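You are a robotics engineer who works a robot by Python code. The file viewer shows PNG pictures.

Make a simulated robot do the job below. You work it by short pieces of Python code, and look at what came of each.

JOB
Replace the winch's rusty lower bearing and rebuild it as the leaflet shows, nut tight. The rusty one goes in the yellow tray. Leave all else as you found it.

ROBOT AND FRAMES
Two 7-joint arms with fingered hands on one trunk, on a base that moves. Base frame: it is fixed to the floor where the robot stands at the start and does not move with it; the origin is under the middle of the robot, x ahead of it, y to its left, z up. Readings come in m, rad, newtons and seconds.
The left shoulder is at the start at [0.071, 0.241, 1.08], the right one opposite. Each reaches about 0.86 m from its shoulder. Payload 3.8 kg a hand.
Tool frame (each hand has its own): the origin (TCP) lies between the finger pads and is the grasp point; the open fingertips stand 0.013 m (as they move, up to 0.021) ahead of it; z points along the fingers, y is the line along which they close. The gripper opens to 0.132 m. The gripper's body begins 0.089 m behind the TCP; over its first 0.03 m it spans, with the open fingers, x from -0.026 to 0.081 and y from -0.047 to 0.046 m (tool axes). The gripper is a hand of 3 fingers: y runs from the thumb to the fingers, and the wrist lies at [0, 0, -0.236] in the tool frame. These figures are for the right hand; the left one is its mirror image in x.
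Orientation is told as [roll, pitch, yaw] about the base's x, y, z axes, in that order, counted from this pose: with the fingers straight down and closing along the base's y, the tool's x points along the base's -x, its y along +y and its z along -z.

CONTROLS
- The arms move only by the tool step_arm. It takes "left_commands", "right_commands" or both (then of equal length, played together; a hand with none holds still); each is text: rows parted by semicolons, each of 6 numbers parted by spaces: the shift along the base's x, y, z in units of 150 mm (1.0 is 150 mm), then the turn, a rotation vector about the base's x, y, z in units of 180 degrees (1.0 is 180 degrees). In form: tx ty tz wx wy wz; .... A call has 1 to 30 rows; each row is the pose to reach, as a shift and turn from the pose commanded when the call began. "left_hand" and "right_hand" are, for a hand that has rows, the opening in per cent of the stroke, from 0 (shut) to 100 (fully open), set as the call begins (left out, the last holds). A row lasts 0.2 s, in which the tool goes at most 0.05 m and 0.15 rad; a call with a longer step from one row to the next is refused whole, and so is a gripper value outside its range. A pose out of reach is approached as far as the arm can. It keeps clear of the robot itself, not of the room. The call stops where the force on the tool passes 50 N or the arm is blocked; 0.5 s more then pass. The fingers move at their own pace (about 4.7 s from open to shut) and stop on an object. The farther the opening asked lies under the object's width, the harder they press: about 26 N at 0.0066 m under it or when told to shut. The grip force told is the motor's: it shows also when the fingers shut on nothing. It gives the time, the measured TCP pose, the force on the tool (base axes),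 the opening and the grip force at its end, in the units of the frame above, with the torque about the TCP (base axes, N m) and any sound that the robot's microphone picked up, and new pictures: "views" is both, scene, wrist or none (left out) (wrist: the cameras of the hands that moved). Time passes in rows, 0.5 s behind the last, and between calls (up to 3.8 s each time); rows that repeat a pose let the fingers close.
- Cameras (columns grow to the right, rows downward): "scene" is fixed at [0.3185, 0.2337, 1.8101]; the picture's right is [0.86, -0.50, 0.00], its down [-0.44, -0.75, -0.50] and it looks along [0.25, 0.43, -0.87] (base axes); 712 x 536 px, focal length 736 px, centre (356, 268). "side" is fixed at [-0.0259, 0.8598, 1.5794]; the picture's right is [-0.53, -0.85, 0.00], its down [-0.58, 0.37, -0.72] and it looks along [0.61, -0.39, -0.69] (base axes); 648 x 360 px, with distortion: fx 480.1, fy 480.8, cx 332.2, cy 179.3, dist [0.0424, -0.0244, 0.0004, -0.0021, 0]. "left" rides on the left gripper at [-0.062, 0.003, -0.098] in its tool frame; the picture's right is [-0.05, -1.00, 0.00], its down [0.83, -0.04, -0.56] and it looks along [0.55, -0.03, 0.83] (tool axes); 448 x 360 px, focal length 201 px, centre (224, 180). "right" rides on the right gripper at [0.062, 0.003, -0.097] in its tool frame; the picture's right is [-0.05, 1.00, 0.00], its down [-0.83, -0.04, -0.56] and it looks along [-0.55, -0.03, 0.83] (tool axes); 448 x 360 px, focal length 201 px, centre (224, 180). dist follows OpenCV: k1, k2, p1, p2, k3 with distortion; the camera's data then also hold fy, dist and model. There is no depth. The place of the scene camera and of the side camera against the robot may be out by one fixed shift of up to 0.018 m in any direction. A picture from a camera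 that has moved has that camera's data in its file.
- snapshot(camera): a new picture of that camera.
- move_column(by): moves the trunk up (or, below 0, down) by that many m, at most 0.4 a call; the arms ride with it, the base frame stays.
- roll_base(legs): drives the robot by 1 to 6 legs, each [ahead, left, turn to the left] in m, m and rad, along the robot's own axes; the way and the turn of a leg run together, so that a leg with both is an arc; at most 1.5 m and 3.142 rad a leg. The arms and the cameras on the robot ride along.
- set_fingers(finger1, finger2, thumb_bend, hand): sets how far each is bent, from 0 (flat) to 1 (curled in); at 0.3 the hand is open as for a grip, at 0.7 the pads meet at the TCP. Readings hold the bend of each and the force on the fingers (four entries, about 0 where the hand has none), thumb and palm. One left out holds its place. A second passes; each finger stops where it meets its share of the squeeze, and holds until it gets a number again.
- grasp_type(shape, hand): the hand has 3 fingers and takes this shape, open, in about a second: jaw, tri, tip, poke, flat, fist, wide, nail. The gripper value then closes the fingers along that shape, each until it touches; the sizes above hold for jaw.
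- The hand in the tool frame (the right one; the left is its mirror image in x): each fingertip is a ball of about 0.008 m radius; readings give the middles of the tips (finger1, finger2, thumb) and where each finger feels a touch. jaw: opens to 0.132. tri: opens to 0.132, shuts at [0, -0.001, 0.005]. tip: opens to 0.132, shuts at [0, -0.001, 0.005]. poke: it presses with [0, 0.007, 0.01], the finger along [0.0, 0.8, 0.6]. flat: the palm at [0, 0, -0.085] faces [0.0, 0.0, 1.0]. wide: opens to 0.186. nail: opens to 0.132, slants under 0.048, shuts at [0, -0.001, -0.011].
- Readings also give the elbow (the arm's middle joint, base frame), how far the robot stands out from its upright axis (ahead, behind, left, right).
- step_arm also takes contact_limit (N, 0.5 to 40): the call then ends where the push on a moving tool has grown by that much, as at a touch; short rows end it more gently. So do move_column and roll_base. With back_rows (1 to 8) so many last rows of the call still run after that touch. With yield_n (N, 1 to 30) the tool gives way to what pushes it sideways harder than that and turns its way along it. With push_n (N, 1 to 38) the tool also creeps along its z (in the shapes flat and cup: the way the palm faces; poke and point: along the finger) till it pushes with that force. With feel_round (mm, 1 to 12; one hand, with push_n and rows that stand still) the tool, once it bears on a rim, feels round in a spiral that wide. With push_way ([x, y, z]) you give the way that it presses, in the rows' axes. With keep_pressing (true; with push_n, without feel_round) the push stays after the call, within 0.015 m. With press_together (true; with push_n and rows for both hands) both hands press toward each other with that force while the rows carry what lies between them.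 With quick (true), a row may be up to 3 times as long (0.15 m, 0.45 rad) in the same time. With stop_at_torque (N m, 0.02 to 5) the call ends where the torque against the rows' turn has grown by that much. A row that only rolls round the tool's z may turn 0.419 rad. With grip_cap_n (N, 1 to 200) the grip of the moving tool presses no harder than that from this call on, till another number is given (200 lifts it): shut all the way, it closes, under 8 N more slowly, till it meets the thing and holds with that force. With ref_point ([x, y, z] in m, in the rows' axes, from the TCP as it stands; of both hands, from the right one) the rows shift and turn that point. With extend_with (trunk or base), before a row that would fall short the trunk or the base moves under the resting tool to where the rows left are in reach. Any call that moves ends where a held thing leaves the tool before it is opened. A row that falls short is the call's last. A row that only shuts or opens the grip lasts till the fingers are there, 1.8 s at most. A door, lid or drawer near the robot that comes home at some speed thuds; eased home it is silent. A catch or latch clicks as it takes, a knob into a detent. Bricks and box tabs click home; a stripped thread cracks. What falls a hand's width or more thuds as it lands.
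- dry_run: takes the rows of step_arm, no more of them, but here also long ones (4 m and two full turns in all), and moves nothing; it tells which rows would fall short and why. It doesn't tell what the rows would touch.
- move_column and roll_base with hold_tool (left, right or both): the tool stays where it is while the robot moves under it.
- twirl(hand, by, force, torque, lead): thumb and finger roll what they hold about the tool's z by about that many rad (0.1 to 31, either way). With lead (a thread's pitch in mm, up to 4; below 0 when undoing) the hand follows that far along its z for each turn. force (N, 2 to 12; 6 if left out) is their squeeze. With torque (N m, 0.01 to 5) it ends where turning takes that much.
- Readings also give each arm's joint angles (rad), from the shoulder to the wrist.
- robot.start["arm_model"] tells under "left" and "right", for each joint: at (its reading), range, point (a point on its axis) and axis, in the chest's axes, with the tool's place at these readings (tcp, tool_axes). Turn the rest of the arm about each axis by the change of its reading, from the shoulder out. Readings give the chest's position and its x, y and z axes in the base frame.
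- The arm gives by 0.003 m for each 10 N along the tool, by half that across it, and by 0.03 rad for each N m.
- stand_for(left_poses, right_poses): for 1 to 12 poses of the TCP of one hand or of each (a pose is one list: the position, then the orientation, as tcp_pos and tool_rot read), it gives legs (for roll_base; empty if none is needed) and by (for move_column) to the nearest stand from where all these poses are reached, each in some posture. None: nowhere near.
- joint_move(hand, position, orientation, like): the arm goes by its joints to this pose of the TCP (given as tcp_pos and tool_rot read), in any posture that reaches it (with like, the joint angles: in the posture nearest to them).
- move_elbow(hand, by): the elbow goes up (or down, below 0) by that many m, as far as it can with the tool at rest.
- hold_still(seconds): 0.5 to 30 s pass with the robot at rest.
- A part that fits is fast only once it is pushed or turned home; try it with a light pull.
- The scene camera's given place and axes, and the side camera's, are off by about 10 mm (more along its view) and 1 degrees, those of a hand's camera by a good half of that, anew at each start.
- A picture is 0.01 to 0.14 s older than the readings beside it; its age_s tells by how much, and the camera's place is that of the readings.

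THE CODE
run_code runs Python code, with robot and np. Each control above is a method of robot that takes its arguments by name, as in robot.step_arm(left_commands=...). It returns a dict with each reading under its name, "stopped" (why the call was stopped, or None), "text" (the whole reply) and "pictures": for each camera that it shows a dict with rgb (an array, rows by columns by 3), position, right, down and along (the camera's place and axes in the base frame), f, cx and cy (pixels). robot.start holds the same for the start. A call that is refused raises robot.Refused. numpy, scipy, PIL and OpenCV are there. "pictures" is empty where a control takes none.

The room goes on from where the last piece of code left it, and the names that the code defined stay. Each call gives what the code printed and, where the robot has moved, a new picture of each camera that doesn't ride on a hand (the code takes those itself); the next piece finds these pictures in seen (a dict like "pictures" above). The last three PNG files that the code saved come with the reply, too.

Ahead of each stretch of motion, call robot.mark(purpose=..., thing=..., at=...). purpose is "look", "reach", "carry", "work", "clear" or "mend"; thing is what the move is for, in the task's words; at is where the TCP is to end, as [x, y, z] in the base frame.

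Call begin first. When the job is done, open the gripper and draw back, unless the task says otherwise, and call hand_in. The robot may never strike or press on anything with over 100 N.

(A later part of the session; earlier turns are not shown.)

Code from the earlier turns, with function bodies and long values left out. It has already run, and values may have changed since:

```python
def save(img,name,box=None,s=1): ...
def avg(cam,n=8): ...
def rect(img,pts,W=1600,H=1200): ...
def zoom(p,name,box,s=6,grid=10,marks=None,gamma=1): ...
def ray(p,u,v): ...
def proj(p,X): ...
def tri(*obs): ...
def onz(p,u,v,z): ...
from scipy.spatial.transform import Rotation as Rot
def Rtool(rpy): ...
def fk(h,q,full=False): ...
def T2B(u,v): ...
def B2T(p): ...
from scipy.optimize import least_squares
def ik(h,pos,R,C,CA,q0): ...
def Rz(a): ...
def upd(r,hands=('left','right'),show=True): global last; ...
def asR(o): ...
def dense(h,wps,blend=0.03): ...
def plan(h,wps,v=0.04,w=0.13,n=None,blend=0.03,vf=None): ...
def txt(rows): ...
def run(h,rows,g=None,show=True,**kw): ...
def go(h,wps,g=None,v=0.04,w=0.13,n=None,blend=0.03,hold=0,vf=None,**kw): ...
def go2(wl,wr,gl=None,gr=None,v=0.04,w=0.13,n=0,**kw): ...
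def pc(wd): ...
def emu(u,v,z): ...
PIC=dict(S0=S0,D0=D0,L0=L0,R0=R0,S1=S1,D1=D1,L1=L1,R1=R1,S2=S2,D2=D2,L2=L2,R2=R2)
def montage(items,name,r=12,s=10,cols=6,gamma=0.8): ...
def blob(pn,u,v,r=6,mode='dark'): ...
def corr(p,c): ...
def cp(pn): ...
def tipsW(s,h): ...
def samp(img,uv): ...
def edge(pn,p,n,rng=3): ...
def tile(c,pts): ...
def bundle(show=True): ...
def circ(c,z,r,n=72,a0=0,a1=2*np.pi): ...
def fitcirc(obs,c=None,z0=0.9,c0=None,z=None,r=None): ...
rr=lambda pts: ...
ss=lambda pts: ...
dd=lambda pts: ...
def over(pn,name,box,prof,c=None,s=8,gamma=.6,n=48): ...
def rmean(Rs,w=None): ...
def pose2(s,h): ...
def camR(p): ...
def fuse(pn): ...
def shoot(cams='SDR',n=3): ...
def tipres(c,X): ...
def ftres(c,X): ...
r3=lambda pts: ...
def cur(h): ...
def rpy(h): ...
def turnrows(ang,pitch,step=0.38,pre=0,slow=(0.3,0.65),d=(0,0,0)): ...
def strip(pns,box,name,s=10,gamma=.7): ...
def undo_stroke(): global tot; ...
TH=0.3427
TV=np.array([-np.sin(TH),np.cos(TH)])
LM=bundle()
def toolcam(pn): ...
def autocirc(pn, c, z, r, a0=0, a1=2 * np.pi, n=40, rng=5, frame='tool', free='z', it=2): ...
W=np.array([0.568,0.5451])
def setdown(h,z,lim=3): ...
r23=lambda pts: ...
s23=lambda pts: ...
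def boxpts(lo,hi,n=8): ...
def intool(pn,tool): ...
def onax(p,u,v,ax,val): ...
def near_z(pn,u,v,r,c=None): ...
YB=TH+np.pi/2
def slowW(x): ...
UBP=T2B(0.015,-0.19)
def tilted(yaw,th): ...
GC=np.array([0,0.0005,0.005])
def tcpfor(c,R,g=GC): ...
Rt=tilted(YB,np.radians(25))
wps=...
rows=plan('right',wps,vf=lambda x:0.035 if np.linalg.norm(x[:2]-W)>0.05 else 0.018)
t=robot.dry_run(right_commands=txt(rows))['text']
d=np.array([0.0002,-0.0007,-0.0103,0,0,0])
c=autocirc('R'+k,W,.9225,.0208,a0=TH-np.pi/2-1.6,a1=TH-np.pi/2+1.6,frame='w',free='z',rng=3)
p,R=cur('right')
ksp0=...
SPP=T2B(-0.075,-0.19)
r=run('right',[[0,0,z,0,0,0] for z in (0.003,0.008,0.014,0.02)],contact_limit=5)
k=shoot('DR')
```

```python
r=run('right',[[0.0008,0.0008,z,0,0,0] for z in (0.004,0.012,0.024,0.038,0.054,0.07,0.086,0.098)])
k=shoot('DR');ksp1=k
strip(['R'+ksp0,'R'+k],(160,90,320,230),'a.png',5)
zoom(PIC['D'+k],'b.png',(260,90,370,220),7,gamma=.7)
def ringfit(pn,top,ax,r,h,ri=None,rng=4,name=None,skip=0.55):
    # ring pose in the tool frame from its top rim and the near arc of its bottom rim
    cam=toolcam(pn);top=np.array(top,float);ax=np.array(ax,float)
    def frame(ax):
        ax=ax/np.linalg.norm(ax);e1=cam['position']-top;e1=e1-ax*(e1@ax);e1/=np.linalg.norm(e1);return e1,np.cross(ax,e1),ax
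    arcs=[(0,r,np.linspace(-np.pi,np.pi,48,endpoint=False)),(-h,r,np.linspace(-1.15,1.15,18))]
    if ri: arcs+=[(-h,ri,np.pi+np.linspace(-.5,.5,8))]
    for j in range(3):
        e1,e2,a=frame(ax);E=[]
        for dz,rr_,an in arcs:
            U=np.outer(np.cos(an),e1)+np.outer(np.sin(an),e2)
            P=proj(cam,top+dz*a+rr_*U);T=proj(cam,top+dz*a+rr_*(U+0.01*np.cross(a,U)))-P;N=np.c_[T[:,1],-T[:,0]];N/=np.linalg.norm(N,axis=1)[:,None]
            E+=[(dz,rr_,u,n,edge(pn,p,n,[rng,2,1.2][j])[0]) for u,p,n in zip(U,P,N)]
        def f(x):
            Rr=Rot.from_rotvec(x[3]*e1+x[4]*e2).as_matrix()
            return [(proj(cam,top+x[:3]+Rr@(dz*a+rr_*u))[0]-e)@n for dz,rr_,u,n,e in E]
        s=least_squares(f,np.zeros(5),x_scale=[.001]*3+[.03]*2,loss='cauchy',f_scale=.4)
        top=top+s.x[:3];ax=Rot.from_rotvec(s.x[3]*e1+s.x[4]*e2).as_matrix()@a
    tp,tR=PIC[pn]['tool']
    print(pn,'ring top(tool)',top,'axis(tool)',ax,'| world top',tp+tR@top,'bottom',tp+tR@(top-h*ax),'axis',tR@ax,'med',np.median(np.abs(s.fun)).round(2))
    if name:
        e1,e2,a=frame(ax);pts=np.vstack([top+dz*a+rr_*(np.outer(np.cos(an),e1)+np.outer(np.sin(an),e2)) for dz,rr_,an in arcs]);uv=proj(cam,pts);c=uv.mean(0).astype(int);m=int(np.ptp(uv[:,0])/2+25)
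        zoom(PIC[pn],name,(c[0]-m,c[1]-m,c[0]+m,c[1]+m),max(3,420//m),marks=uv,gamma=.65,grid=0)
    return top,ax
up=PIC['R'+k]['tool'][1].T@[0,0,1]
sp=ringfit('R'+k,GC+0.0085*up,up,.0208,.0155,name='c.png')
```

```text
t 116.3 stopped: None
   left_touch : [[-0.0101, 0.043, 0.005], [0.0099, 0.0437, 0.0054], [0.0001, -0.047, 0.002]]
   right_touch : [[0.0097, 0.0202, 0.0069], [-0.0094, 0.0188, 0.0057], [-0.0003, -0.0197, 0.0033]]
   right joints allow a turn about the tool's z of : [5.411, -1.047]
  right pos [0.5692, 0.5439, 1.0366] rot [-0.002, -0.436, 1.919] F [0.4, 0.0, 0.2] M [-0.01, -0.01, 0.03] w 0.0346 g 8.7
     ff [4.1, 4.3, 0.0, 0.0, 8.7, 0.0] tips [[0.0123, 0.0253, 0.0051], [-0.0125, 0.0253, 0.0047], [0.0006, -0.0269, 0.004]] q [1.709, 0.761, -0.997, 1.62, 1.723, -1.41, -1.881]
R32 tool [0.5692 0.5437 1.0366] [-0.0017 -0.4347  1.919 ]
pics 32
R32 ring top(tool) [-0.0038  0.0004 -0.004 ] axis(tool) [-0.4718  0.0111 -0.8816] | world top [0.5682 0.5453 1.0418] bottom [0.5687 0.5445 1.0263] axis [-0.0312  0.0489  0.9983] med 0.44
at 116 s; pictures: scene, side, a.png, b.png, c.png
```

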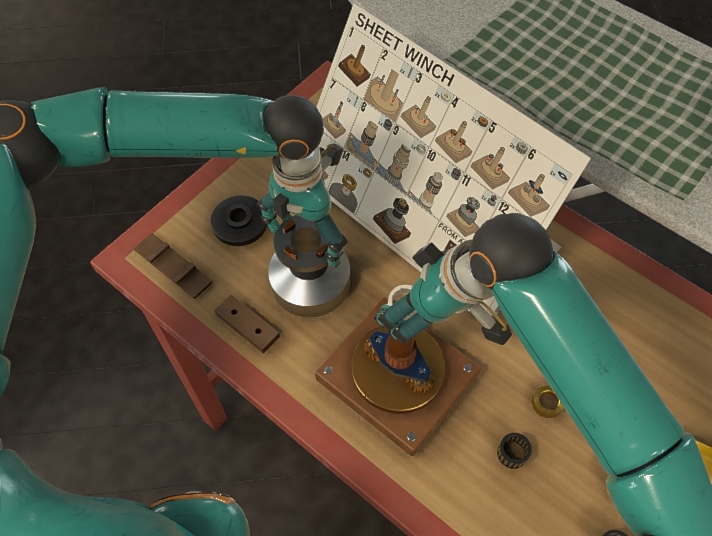

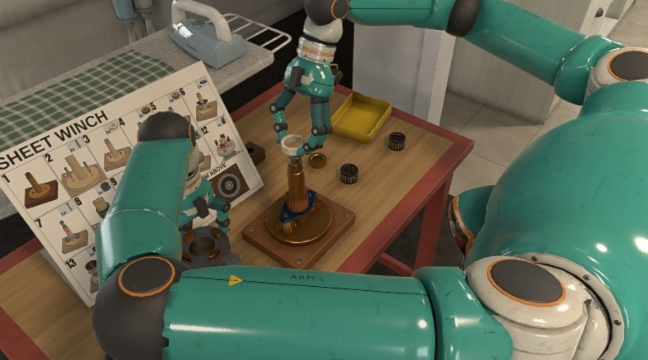

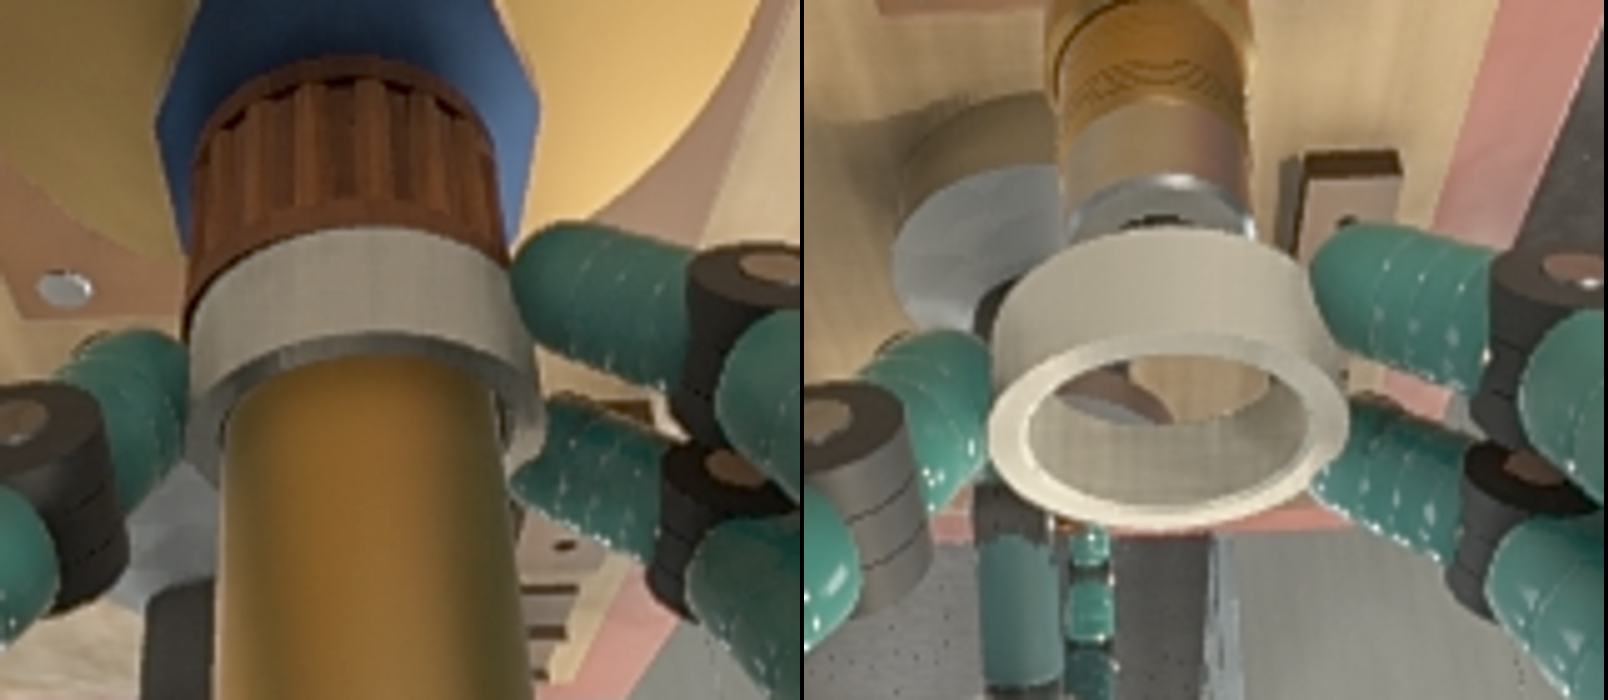

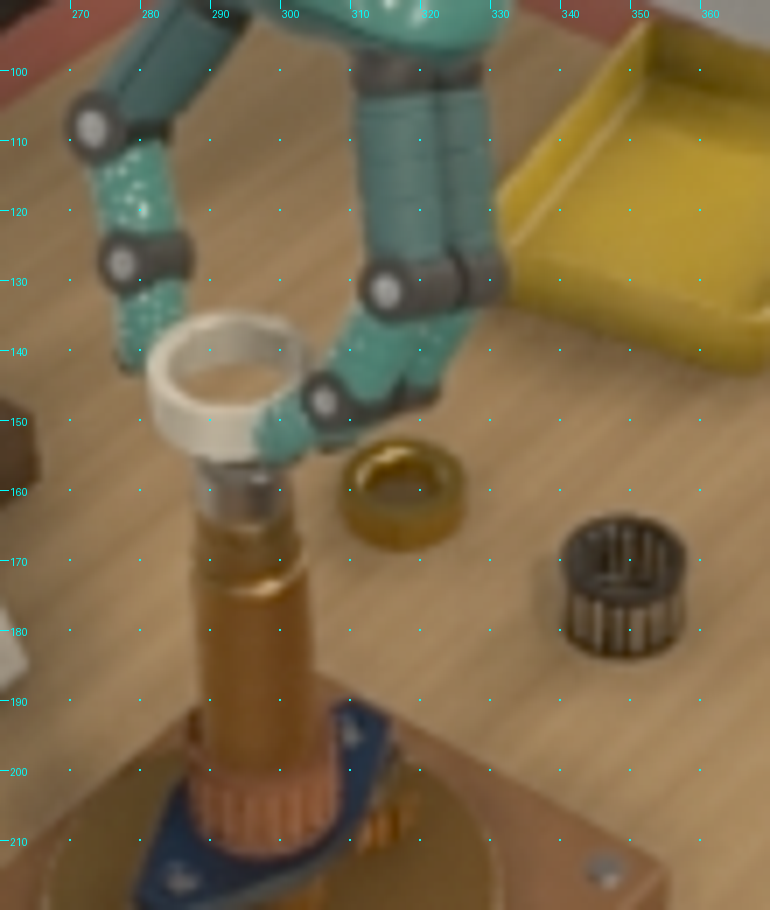

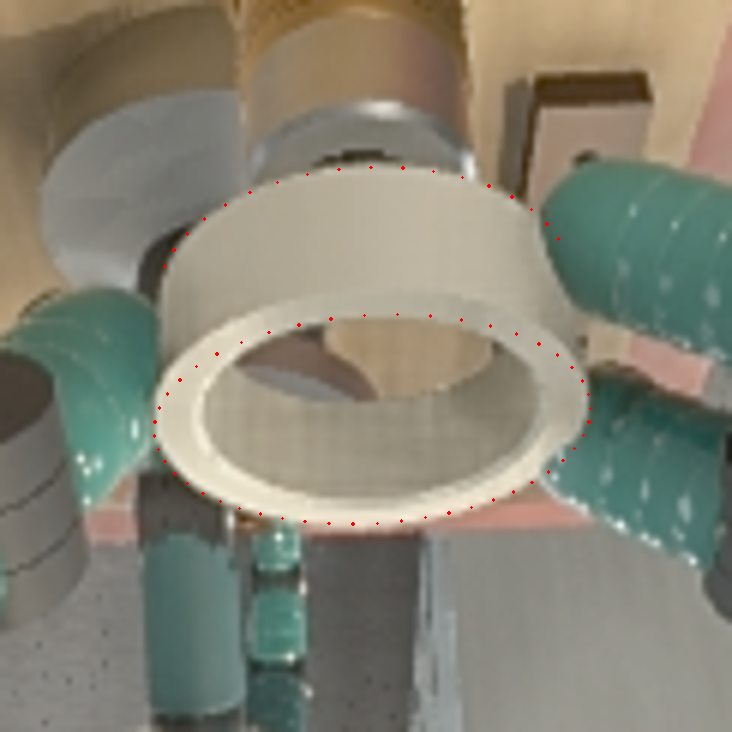

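```python
c=autocirc('S30',[0.6442,0.3691],.827,.0214,frame='w',free=None,rng=2,a0=-0.9,a1=1.9);print(c)
c2=autocirc('D31',[0.6442,0.3691],.827,.0214,frame='w',free=None,rng=2,a0=-2.1,a1=0.9);print(c2)
UB=np.array([0.6445,0.3692])
if np.linalg.norm(c[:2]-UB)<0.002:
    wps=[(tcpfor([*(W+(UB-W)*0.8),1.033],Rt),Rt,0.08),(tcpfor([*UB,0.91],Rt),Rt,0.05),(tcpfor([*UB,0.846],Rt),Rt)]
    rows=plan('right',wps,v=.035)
    t=robot.dry_run(right_commands=txt(rows))['text'];print(t)
    if 'every row' in t:
        run('right',rows)
        k=shoot('DR')
        c=autocirc('R'+k,UB,.801,.0214,a0=TH-np.pi/2-1.2,a1=TH-np.pi/2+1.2,frame='w',free=None,rng=3)
        p,R=cur('right');print('brg bottom',c,'grasp centre',p+R@GC)
        over('R'+k,'a.png',(160,70,320,220),[(.801,.0214),(.827,.0214)],c=c,s=5,gamma=.7)
        zoom(PIC['D'+k],'b.png',(310,120,390,200),9,gamma=.7)
```

```text
[0.6454 0.3682 0.827  0.0214 0.0002]
[0.6449 0.3698 0.827  0.0214 0.0003]
every row is in reach
right fingertips at the last pose, as now bent (base frame): [[0.626, 0.349, 0.842], [0.618, 0.37, 0.852], [0.671, 0.376, 0.848]]
t 119.0 stopped: None
   left_touch : [[-0.0097, 0.0437, 0.0052], [0.0103, 0.0443, 0.0044], [0.0001, -0.0468, 0.0033]]
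   right_touch : [[0.0099, 0.02, 0.0068], [-0.0105, 0.0191, 0.0047], [0.0002, -0.0194, 0.0035]]
   right joints allow a turn about the tool's z of : [5.411, -0.524]
  right pos [0.6456, 0.3648, 0.8496] rot [0.0, -0.435, 1.911] F [-0.7, -0.3, 0.3] M [-0.01, 0.0, 0.04] w 0.0346 g 8.6
     ff [4.1, 4.2, 0.0, 0.0, 8.6, 0.0] tips [[0.0123, 0.0253, 0.0051], [-0.0125, 0.0253, 0.0047], [0.0006, -0.0269, 0.004]] q [1.206, 1.114, -0.998, 1.705, 1.672, -1.171, -2.351]
R33 tool [0.6462 0.3653 0.8509] [-0.0009 -0.4355  1.9115]
pics 33
brg bottom [0.6445 0.3694 0.801  0.0214 0.0002] grasp centre [0.645  0.3672 0.8464]
at 119 s; pictures: scene, side, a.png, b.png
```

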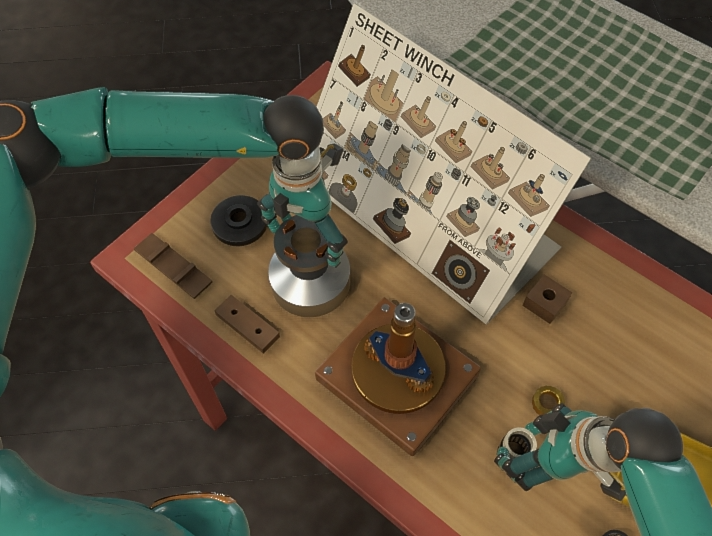

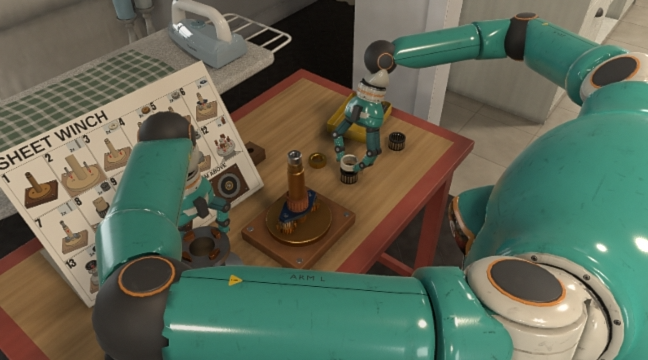

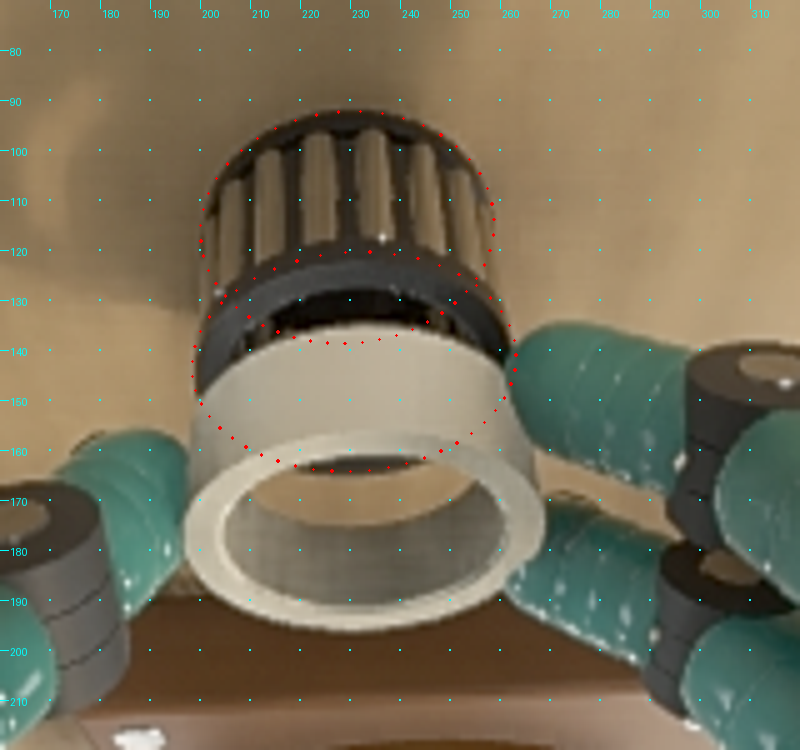

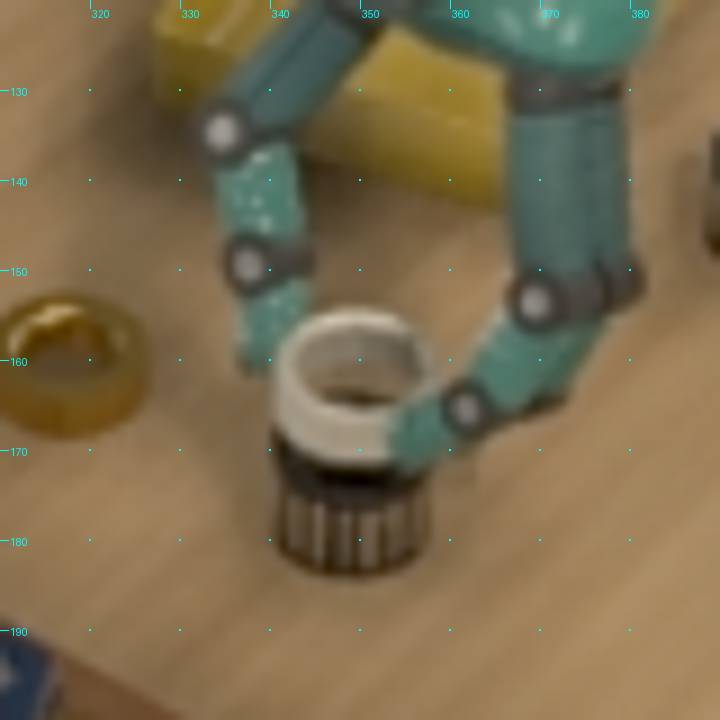

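```python
robot.mark(purpose='carry',thing='spacer',at=list(tcpfor([*UB,0.834],Rt)))
r=run('right',[[-0.0004,0.0017,-z,0,0,0] for z in (0.0048,0.009,0.0115,0.013)],contact_limit=2)
k=shoot('R');ksp2=k
PSP=cur('right')
robot.mark(purpose='clear',thing='spacer',at=list(PSP[0]))
run('right',[np.zeros(6)],g=pc(0.058),show=False)
k=shoot('R');ksp3=k
strip(['R'+ksp2,'R'+k],(160,90,320,230),'c.png',4)
R3t=tilted(YB,np.radians(30))
robot.mark(purpose='reach',thing='rusty lower bearing',at=list(tcpfor([*W,0.896],R3t)))
p=cur('right')[0]
wps=[(p+[0,0,0.05],Rt,0.03),(tcpfor([*(W-0.09*TV),0.92],R3t),R3t,0.04),(tcpfor([*W,0.918],R3t),R3t,0.008),(tcpfor([*W,0.908],R3t),R3t)]
rows=plan('right',wps,vf=lambda x:0.035 if np.linalg.norm(x[:2]-W)>0.05 else 0.018)
t=robot.dry_run(right_commands=txt(rows))['text'];print(t)
if 'every row' in t:
    run('right',rows)
    k=shoot('SDR')
    p,R=cur('right')
    print('top',autocirc('R'+k,W,.9063,.0214,a0=TH-np.pi/2-1.6,a1=TH-np.pi/2+1.6,frame='w',free=None,rng=3),'bot',autocirc('R'+k,W,.8803,.0214,a0=TH-np.pi/2-1.2,a1=TH-np.pi/2+1.2,frame='w',free=None,rng=3),p+R@GC)
    over('R'+k,'a.png',(140,60,330,340),[(.9063,.0214),(.8803,.0214),(1.011,.013),(.975,.0155)],s=3,gamma=.8)
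    zoom(PIC['D'+k],'b.png',(260,110,370,240),8,gamma=.7)
```

```text
t 120.1 stopped: None
   left_touch : [[-0.0101, 0.0424, 0.0049], [0.0096, 0.0443, 0.0049], [0.0002, -0.0472, 0.002]]
   right_touch : [[0.0086, 0.0205, 0.0062], [-0.0108, 0.0186, 0.0054], [-0.0008, -0.0199, 0.0045]]
   right joints allow a turn about the tool's z of : [5.411, -0.524]
  right pos [0.6463, 0.3676, 0.8381] rot [0.0, -0.435, 1.911] F [0.3, -1.3, 1.6] M [-0.05, 0.01, 0.0] w 0.0345 g 8.9
     ff [4.1, 4.8, 0.0, 0.1, 8.5, 0.0] tips [[0.0123, 0.0253, 0.0051], [-0.0125, 0.0253, 0.0047], [0.0006, -0.0269, 0.004]] q [1.192, 1.094, -1.007, 1.686, 1.656, -1.157, -2.36]
R34 tool [0.6465 0.3675 0.8384] [-0.0006 -0.4356  1.911 ]
pics 34
R35 tool [0.6467 0.3674 0.8384] [-0.0014 -0.4352  1.9103]
pics 35
every row is in reach
right fingertips at the last pose, as now bent (base frame): [[0.536, 0.523, 0.902], [0.53, 0.543, 0.914], [0.604, 0.558, 0.909]]
t 124.0 stopped: None
   left_touch : [[-0.01, 0.0427, 0.0048], [0.0101, 0.0438, 0.0042], [-0.0005, -0.0471, 0.0018]]
   right joints allow a turn about the tool's z of : [4.887, -1.047]
  right pos [0.5702, 0.5432, 0.9114] rot [-0.002, -0.524, 1.917] F [0.1, 0.4, -0.3] M [0.02, -0.02, 0.01] w 0.0569 g 0.0
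     ff [0.1, 0.0, 0.0, 0.0, 0.0, 0.0] tips [[0.0127, 0.0369, 0.0049], [-0.0112, 0.0366, 0.0052], [0.0001, -0.0377, 0.004]] q [1.452, 0.752, -1.059, 1.676, 1.557, -1.171, -1.957]
R36 tool [0.5687 0.5431 0.9114] [-0.0019 -0.5226  1.9169]
pics 36
top [0.5687 0.5473 0.9063 0.0214 0.0002] bot [0.5698 0.5449 0.8803 0.0214 0.0001] [0.5674 0.5453 0.9071]
at 124 s; pictures: scene, side, c.png, a.png, b.png
```

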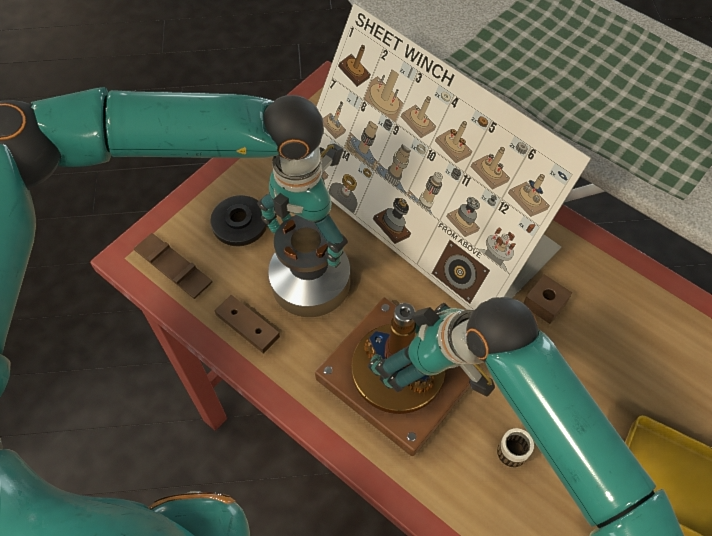

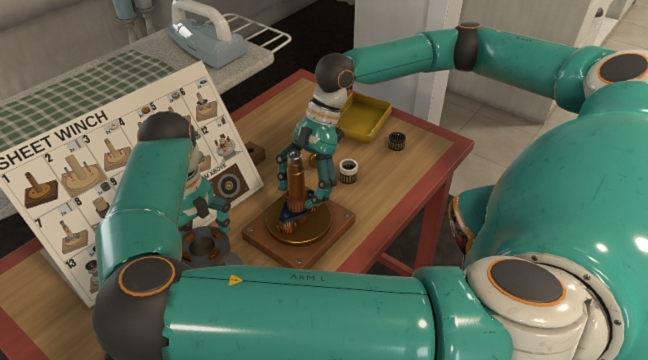

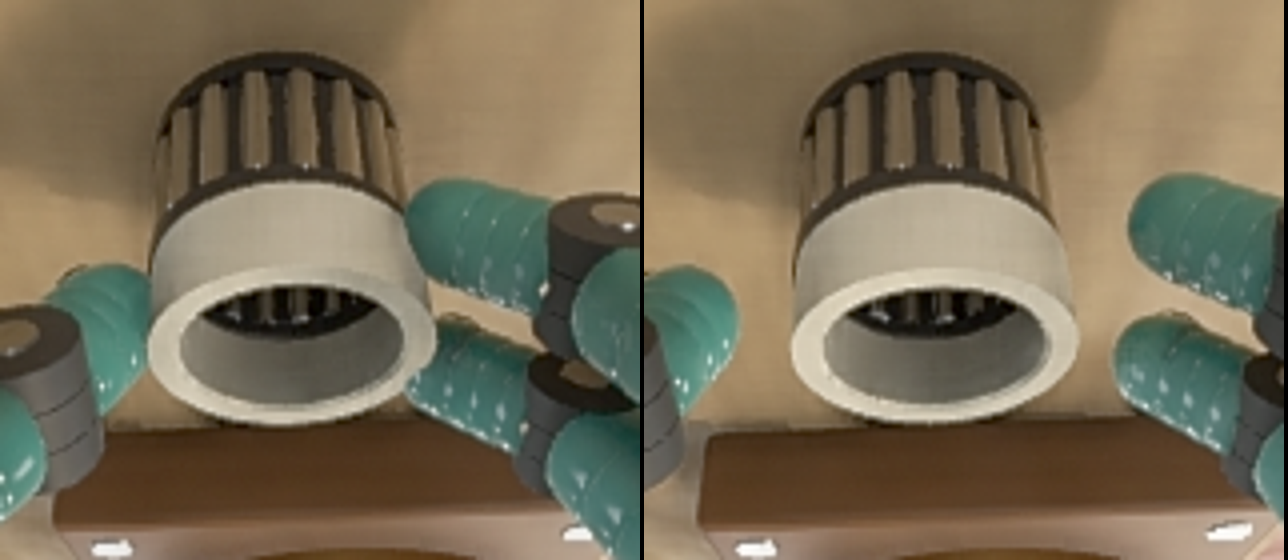

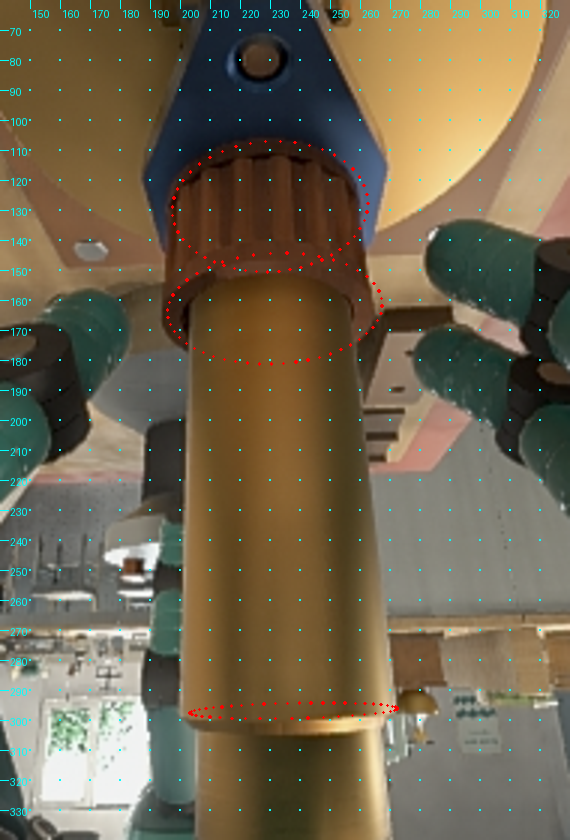

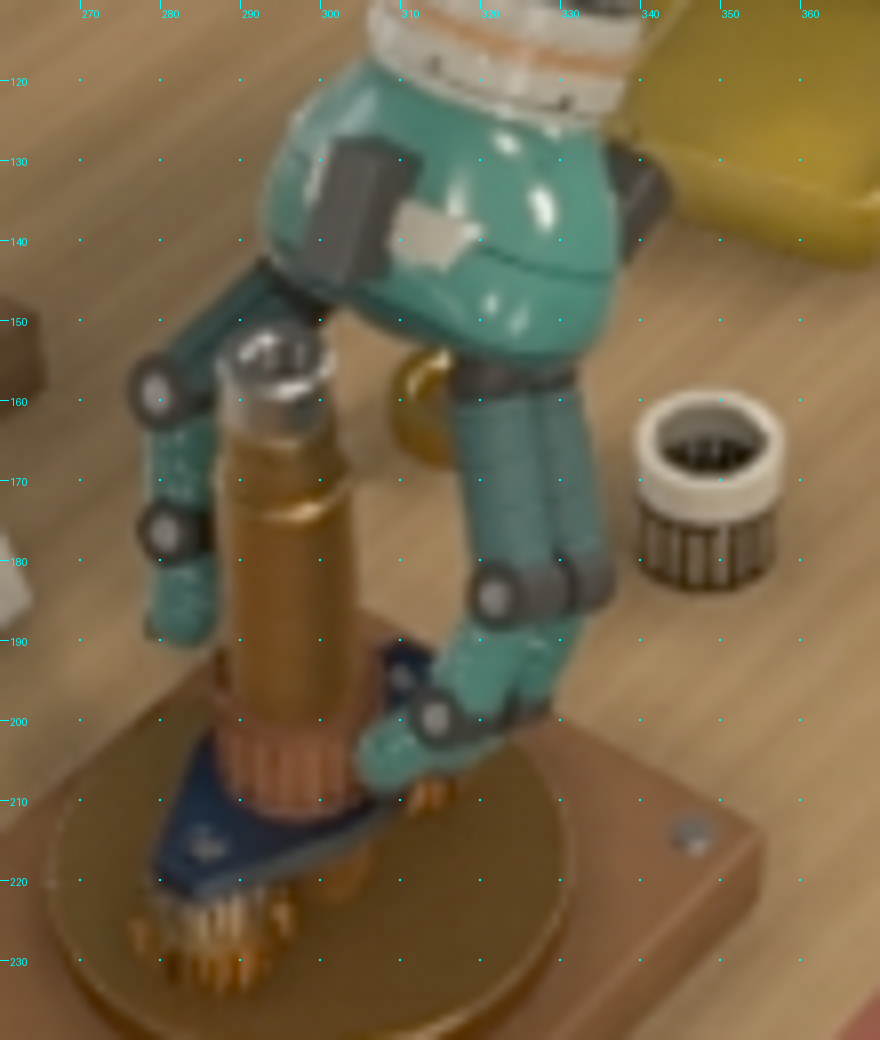

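```python
d=np.array([0.0014,0.0002,-0.0103,0,0,0])
r=run('right',[d*.45,d*.85,d],contact_limit=3)
p,R=cur('right');print(p+R@GC)
if r['stopped'] is None:
    r=run('right',[np.zeros(6)],g=0,grip_cap_n=12)
    k=shoot('R');kru0=k
    robot.mark(purpose='carry',thing='rusty lower bearing',at=[0.81,0.24,0.825])
    r=run('right',[[0,0,z,0,0,0] for z in (0.003,0.008,0.014,0.02)],contact_limit=7)
    k=shoot('DR')
    strip(['R'+kru0,'R'+k],(160,60,320,230),'a.png',5)
    zoom(PIC['D'+k],'b.png',(260,110,370,240),7,gamma=.7)
```

```text
t 125.0 stopped: None
   left_touch : [[-0.0103, 0.0431, 0.0049], [0.0099, 0.0436, 0.0055], [-0.0003, -0.0464, 0.0011]]
   right joints allow a turn about the tool's z of : [4.887, -0.873]
  right pos [0.5704, 0.5437, 0.9018] rot [-0.002, -0.524, 1.917] F [0.1, 0.5, -0.4] M [-0.03, 0.0, -0.01] w 0.0569 g 0.1
     ff [0.0, 0.0, 0.1, 0.0, 0.1, 0.0] tips [[0.0127, 0.0369, 0.0049], [-0.0112, 0.0366, 0.0052], [0.0001, -0.0377, 0.004]] q [1.436, 0.745, -1.065, 1.665, 1.546, -1.159, -1.97]
[0.5684 0.5459 0.8976]
t 127.1 stopped: None
   left_mean force : [0.17, 0.21, -7.5]
   left_touch : [[-0.0106, 0.0422, 0.0048], [0.0096, 0.0436, 0.0044], [0.0002, -0.0468, 0.0021]]
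   right_mean force : [0.08, 0.64, 0.1]
   right_touch : [[0.0107, 0.0206, 0.0064], [-0.0087, 0.0208, 0.0038], [0.001, -0.0197, 0.0032]]
   right joints allow a turn about the tool's z of : [4.887, -0.873]
  right pos [0.5703, 0.5439, 0.9021] rot [-0.002, -0.524, 1.917] F [0.9, 2.5, -0.1] M [0.03, -0.04, 0.0] w 0.0355 g 8.4
     ff [4.4, 4.0, 0.0, 0.0, 9.4, 0.0] tips [[0.0112, 0.0274, 0.0052], [-0.0116, 0.0259, 0.0052], [-0.0006, -0.0256, 0.0041]] q [1.438, 0.747, -1.065, 1.665, 1.546, -1.161, -1.969]
R37 tool [0.5699 0.5437 0.9024] [-0.0021 -0.5225  1.9166]
pics 37
t 128.4 stopped: None
   left_touch : [[-0.01, 0.0431, 0.005], [0.0101, 0.0441, 0.0049], [0.0001, -0.0477, 0.0011]]
   right_touch : [[0.0109, 0.0217, 0.0059], [-0.0092, 0.0212, 0.0026], [0.001, -0.02, 0.0035]]
   right joints allow a turn about the tool's z of : [4.887, -1.047]
  right pos [0.5709, 0.5437, 0.922] rot [-0.002, -0.524, 1.917] F [1.0, 1.3, -1.0] M [-0.01, 0.0, 0.01] w 0.0356 g 9.6
     ff [4.4, 4.0, 0.0, 0.1, 9.0, 0.1] tips [[0.0112, 0.0274, 0.0052], [-0.0116, 0.0259, 0.0052], [-0.0006, -0.0256, 0.0041]] q [1.466, 0.756, -1.044, 1.676, 1.571, -1.19, -1.955]
R38 tool [0.5705 0.5433 0.9229] [-0.0028 -0.5232  1.9169]
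pics 38
at 128 s; pictures: scene, side, a.png, b.png
```

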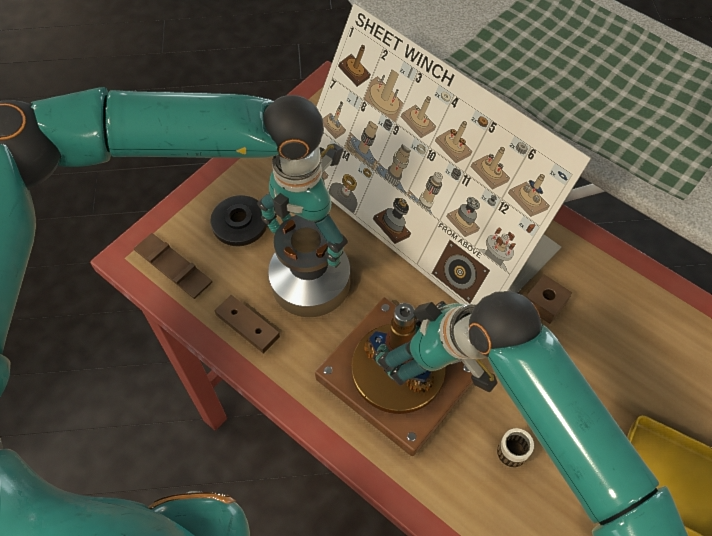

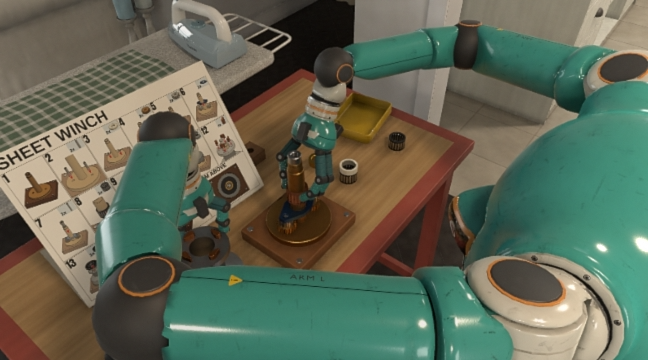

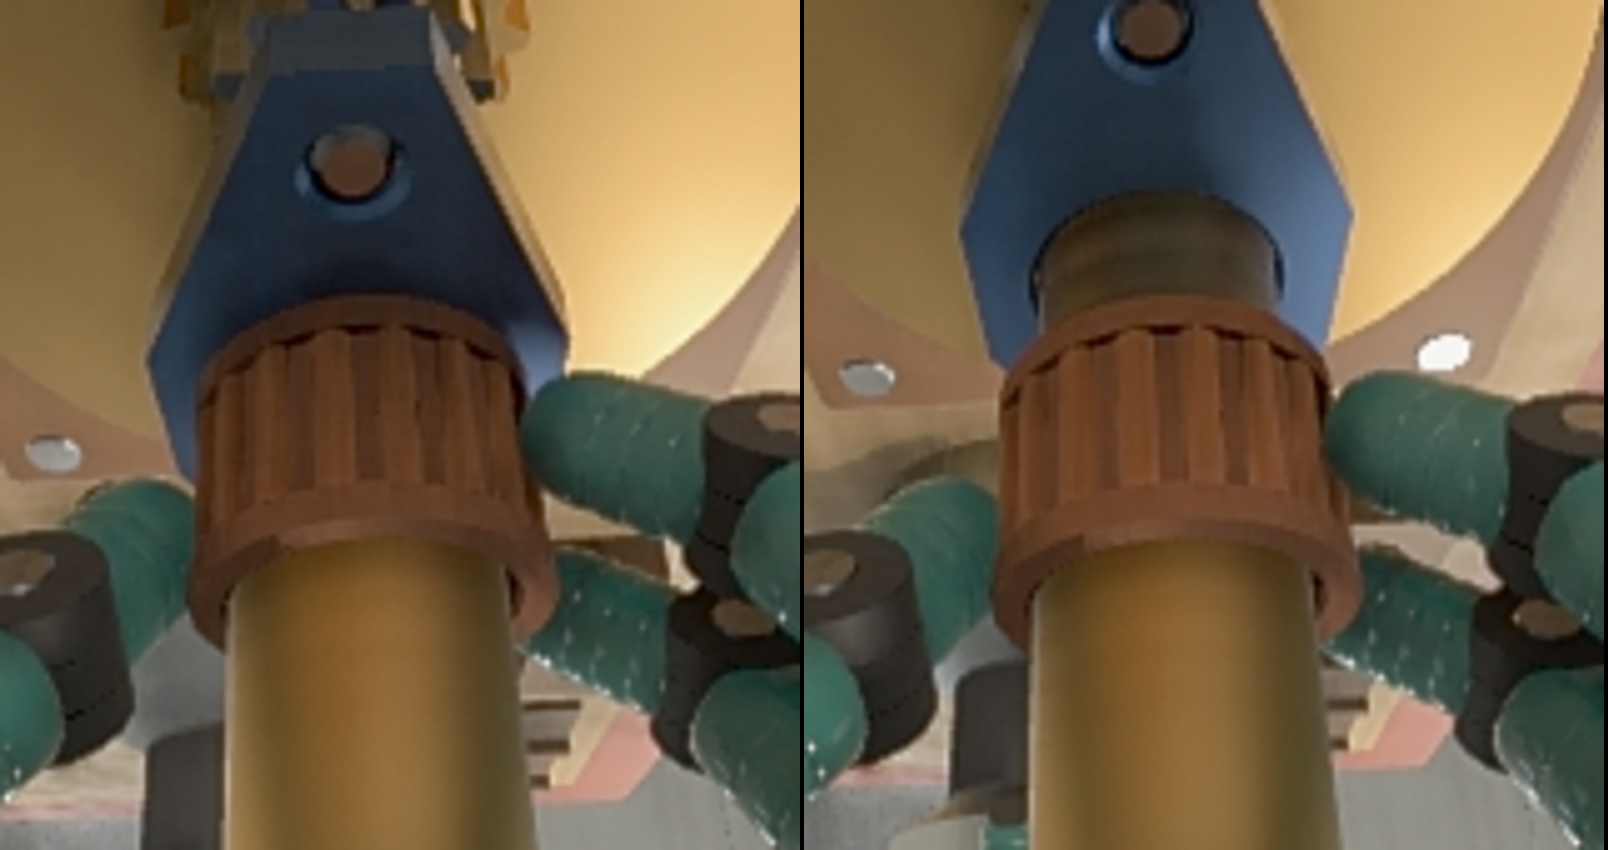

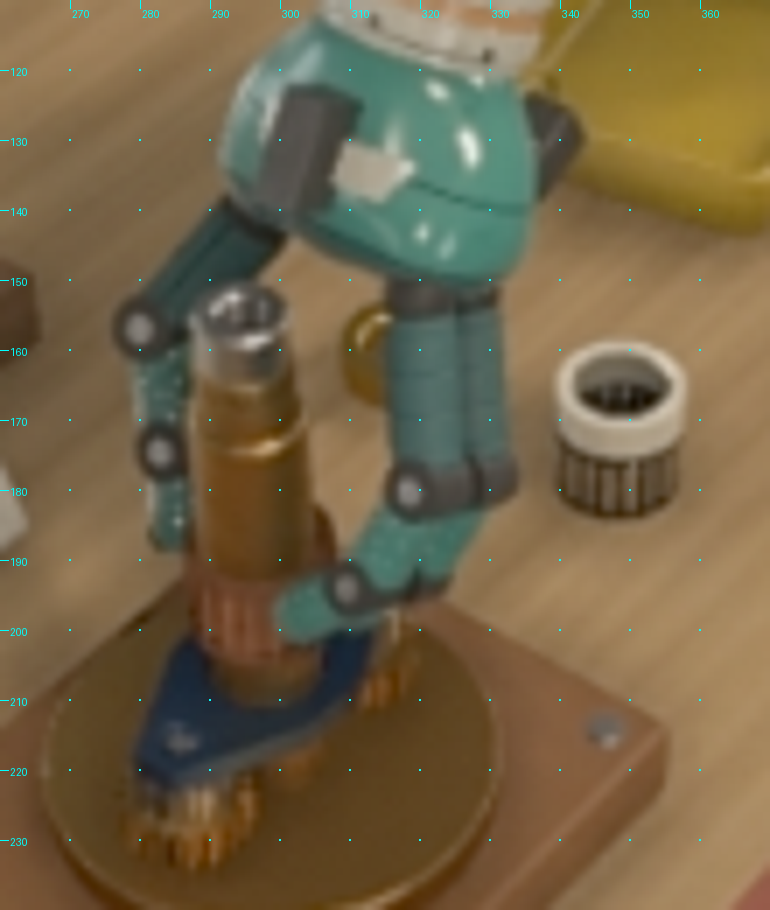

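```python
a=tri((cp('S0'),613.5,491),(cp('R0'),320,268));b=tri((cp('S0'),640,414),(cp('R0'),335.5,291));print(a,b)
zr=(a[0][2]+b[0][2])/2
cs=np.array([onz(cp('R0'),u,v,zr) for u,v in [(257,289),(320,268),(335.5,291),(277,308)]]);print(cs,np.linalg.norm(np.diff(cs,axis=0),axis=1))
TRC=cs.mean(0)[:2];e=cs[2]-cs[1]+cs[3]-cs[0];YT=np.arctan2(e[1],e[0]);print(TRC,YT)
RT=tilted(YT,np.radians(30))
p,R=cur('right')
wps=[(p+[0.0004,0.0005,0.14],R,0.015),(tcpfor([*(W+(TRC-W)*0.75),1.02],RT),tilted(YT+0.3,np.radians(30)),0.08),(tcpfor([*TRC,0.90],RT),RT,0.04),(tcpfor([*TRC,0.834],RT),RT)]
rows=plan('right',wps,vf=lambda x:0.04 if np.linalg.norm(x[:2]-W)>0.02 else 0.017)
print(len(rows),robot.dry_run(right_commands=txt(rows))['text'])
zoom(PIC['D23'],'b.png',(310,75,420,165),8,marks=proj(cp('D23'),np.vstack([cs,circ(TRC,.804,.0214),circ(LM['nb'],.827,.0214)])),gamma=.7)
```

```text
(array([0.7192, 0.2586, 0.8309]), [0.0014272686792817586, 0.0014272686792817632]) (array([0.8213, 0.3199, 0.8284]), [0.00013795271923460283, 0.00013795271923460611])
[[0.7999 0.1253 0.8296]
 [0.72   0.2605 0.8296]
 [0.8188 0.3189 0.8296]
 [0.899  0.183  0.8296]] [0.1571 0.1147 0.1578]
[0.8094 0.2219] 0.5307920312865098
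24 every row is in reach
right fingertips at the last pose, as now bent (base frame): [[0.787, 0.239, 0.828], [0.805, 0.249, 0.84], [0.822, 0.199, 0.834]]
at 128 s; pictures: scene, side, b.png
```

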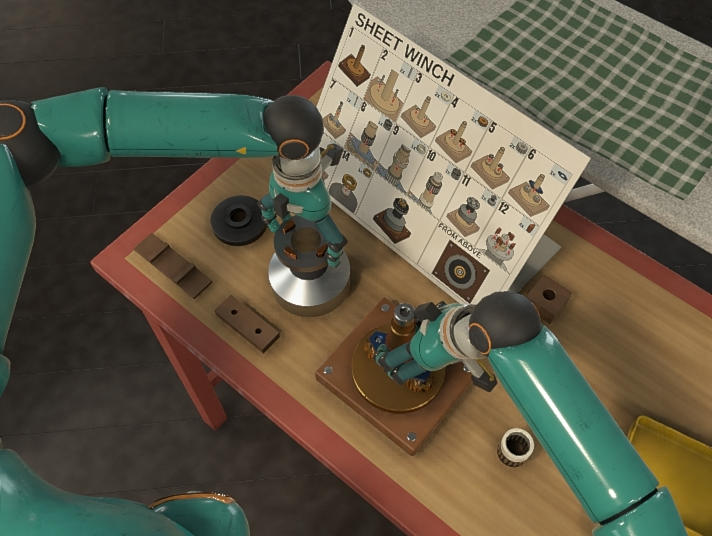

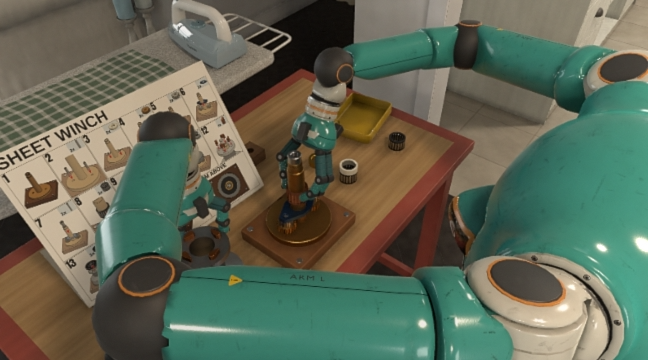

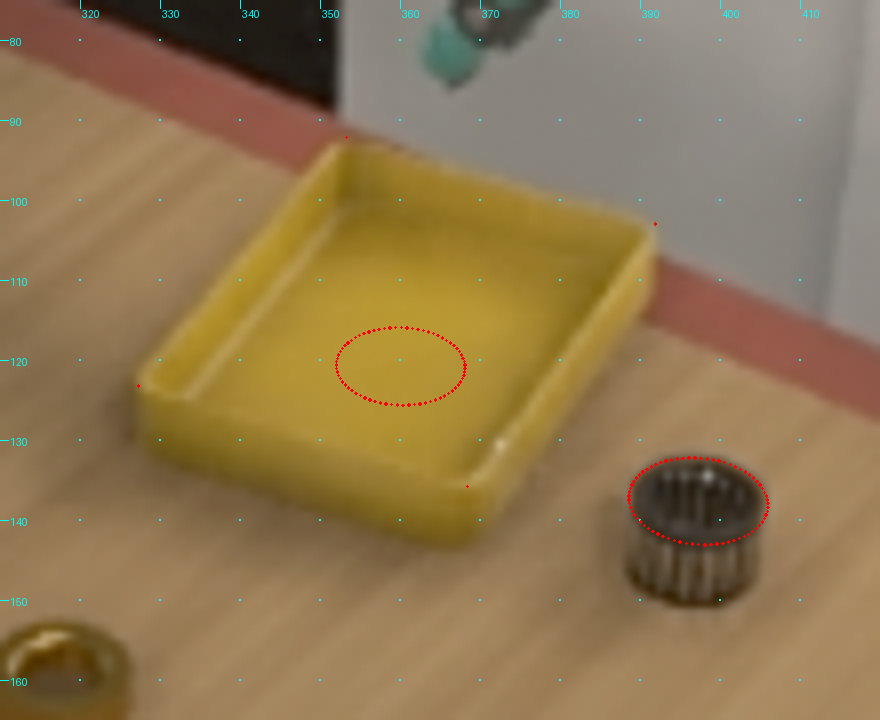

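```python
robot.mark(purpose='carry',thing='rusty lower bearing',at=list(tcpfor([*TRC,0.821],RT)))
r=run('right',rows)
if r['stopped'] is None:
    r=run('right',[[0,0,-z,0,0,0] for z in (0.005,0.009,0.012,0.015,0.017)],contact_limit=2.5)
    k=shoot('DR')
    p,R=cur('right');print(p+R@GC)
    save(PIC['R'+k]['rgb'],'a.png',None,2)
    zoom(PIC['D'+k],'b.png',(310,55,430,165),7,gamma=.7)
```

```text
t 133.5 stopped: None
   left_touch : [[-0.0101, 0.0431, 0.0048], [0.0102, 0.0439, 0.0043], [0.0002, -0.0473, 0.0032]]
   right_touch : [[0.0109, 0.021, 0.0054], [-0.0091, 0.0216, 0.0038], [0.0004, -0.0204, 0.0044]]
   right joints allow a turn about the tool's z of : [6.283, -2.094]
  right pos [0.8064, 0.2197, 0.8383] rot [0.006, -0.526, 0.533] F [-0.8, -1.1, -0.3] M [-0.01, 0.04, 0.01] w 0.0348 g 12.2
     ff [7.0, 4.5, 0.0, 0.1, 11.8, 0.0] tips [[0.0119, 0.0255, 0.0047], [-0.0116, 0.0259, 0.0052], [-0.0006, -0.0256, 0.0041]] q [1.1, 1.34, -1.045, 1.655, 1.194, -0.843, -1.028]
t 135.1 stopped: stopped in row 5 (right hand): the force on the tool changed by as much as was asked; the commanded pose now lies on the row's line, as far along as the tool got
   left_touch : [[-0.0094, 0.0423, 0.004], [0.0095, 0.0448, 0.0052], [-0.0003, -0.0472, 0.0033]]
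   right_touch : [[0.0106, 0.0203, 0.0053], [-0.0084, 0.0211, 0.004], [0.0017, -0.0203, 0.0035]]
   right joints allow a turn about the tool's z of : [6.283, -2.094]
   stopped in row 5 (right hand) : the force on the tool changed by as much as was asked; the commanded pose now lies on the row's line, as far along as the tool got
  right pos [0.808, 0.2193, 0.8258] rot [0.006, -0.526, 0.533] F [0.4, 0.6, 1.7] M [0.02, -0.04, -0.03] w 0.035 g 11.6
     ff [7.2, 5.1, 0.0, 0.0, 12.0, 0.1] tips [[0.0119, 0.0255, 0.0047], [-0.0116, 0.0259, 0.0052], [-0.0006, -0.0256, 0.0041]] q [1.082, 1.321, -1.051, 1.634, 1.178, -0.822, -1.03]
R39 tool [0.8073 0.2189 0.8259] [ 0.0062 -0.5266  0.5333]
pics 39
[0.8092 0.2207 0.8215]
at 135 s; pictures: scene, side, a.png, b.png
```

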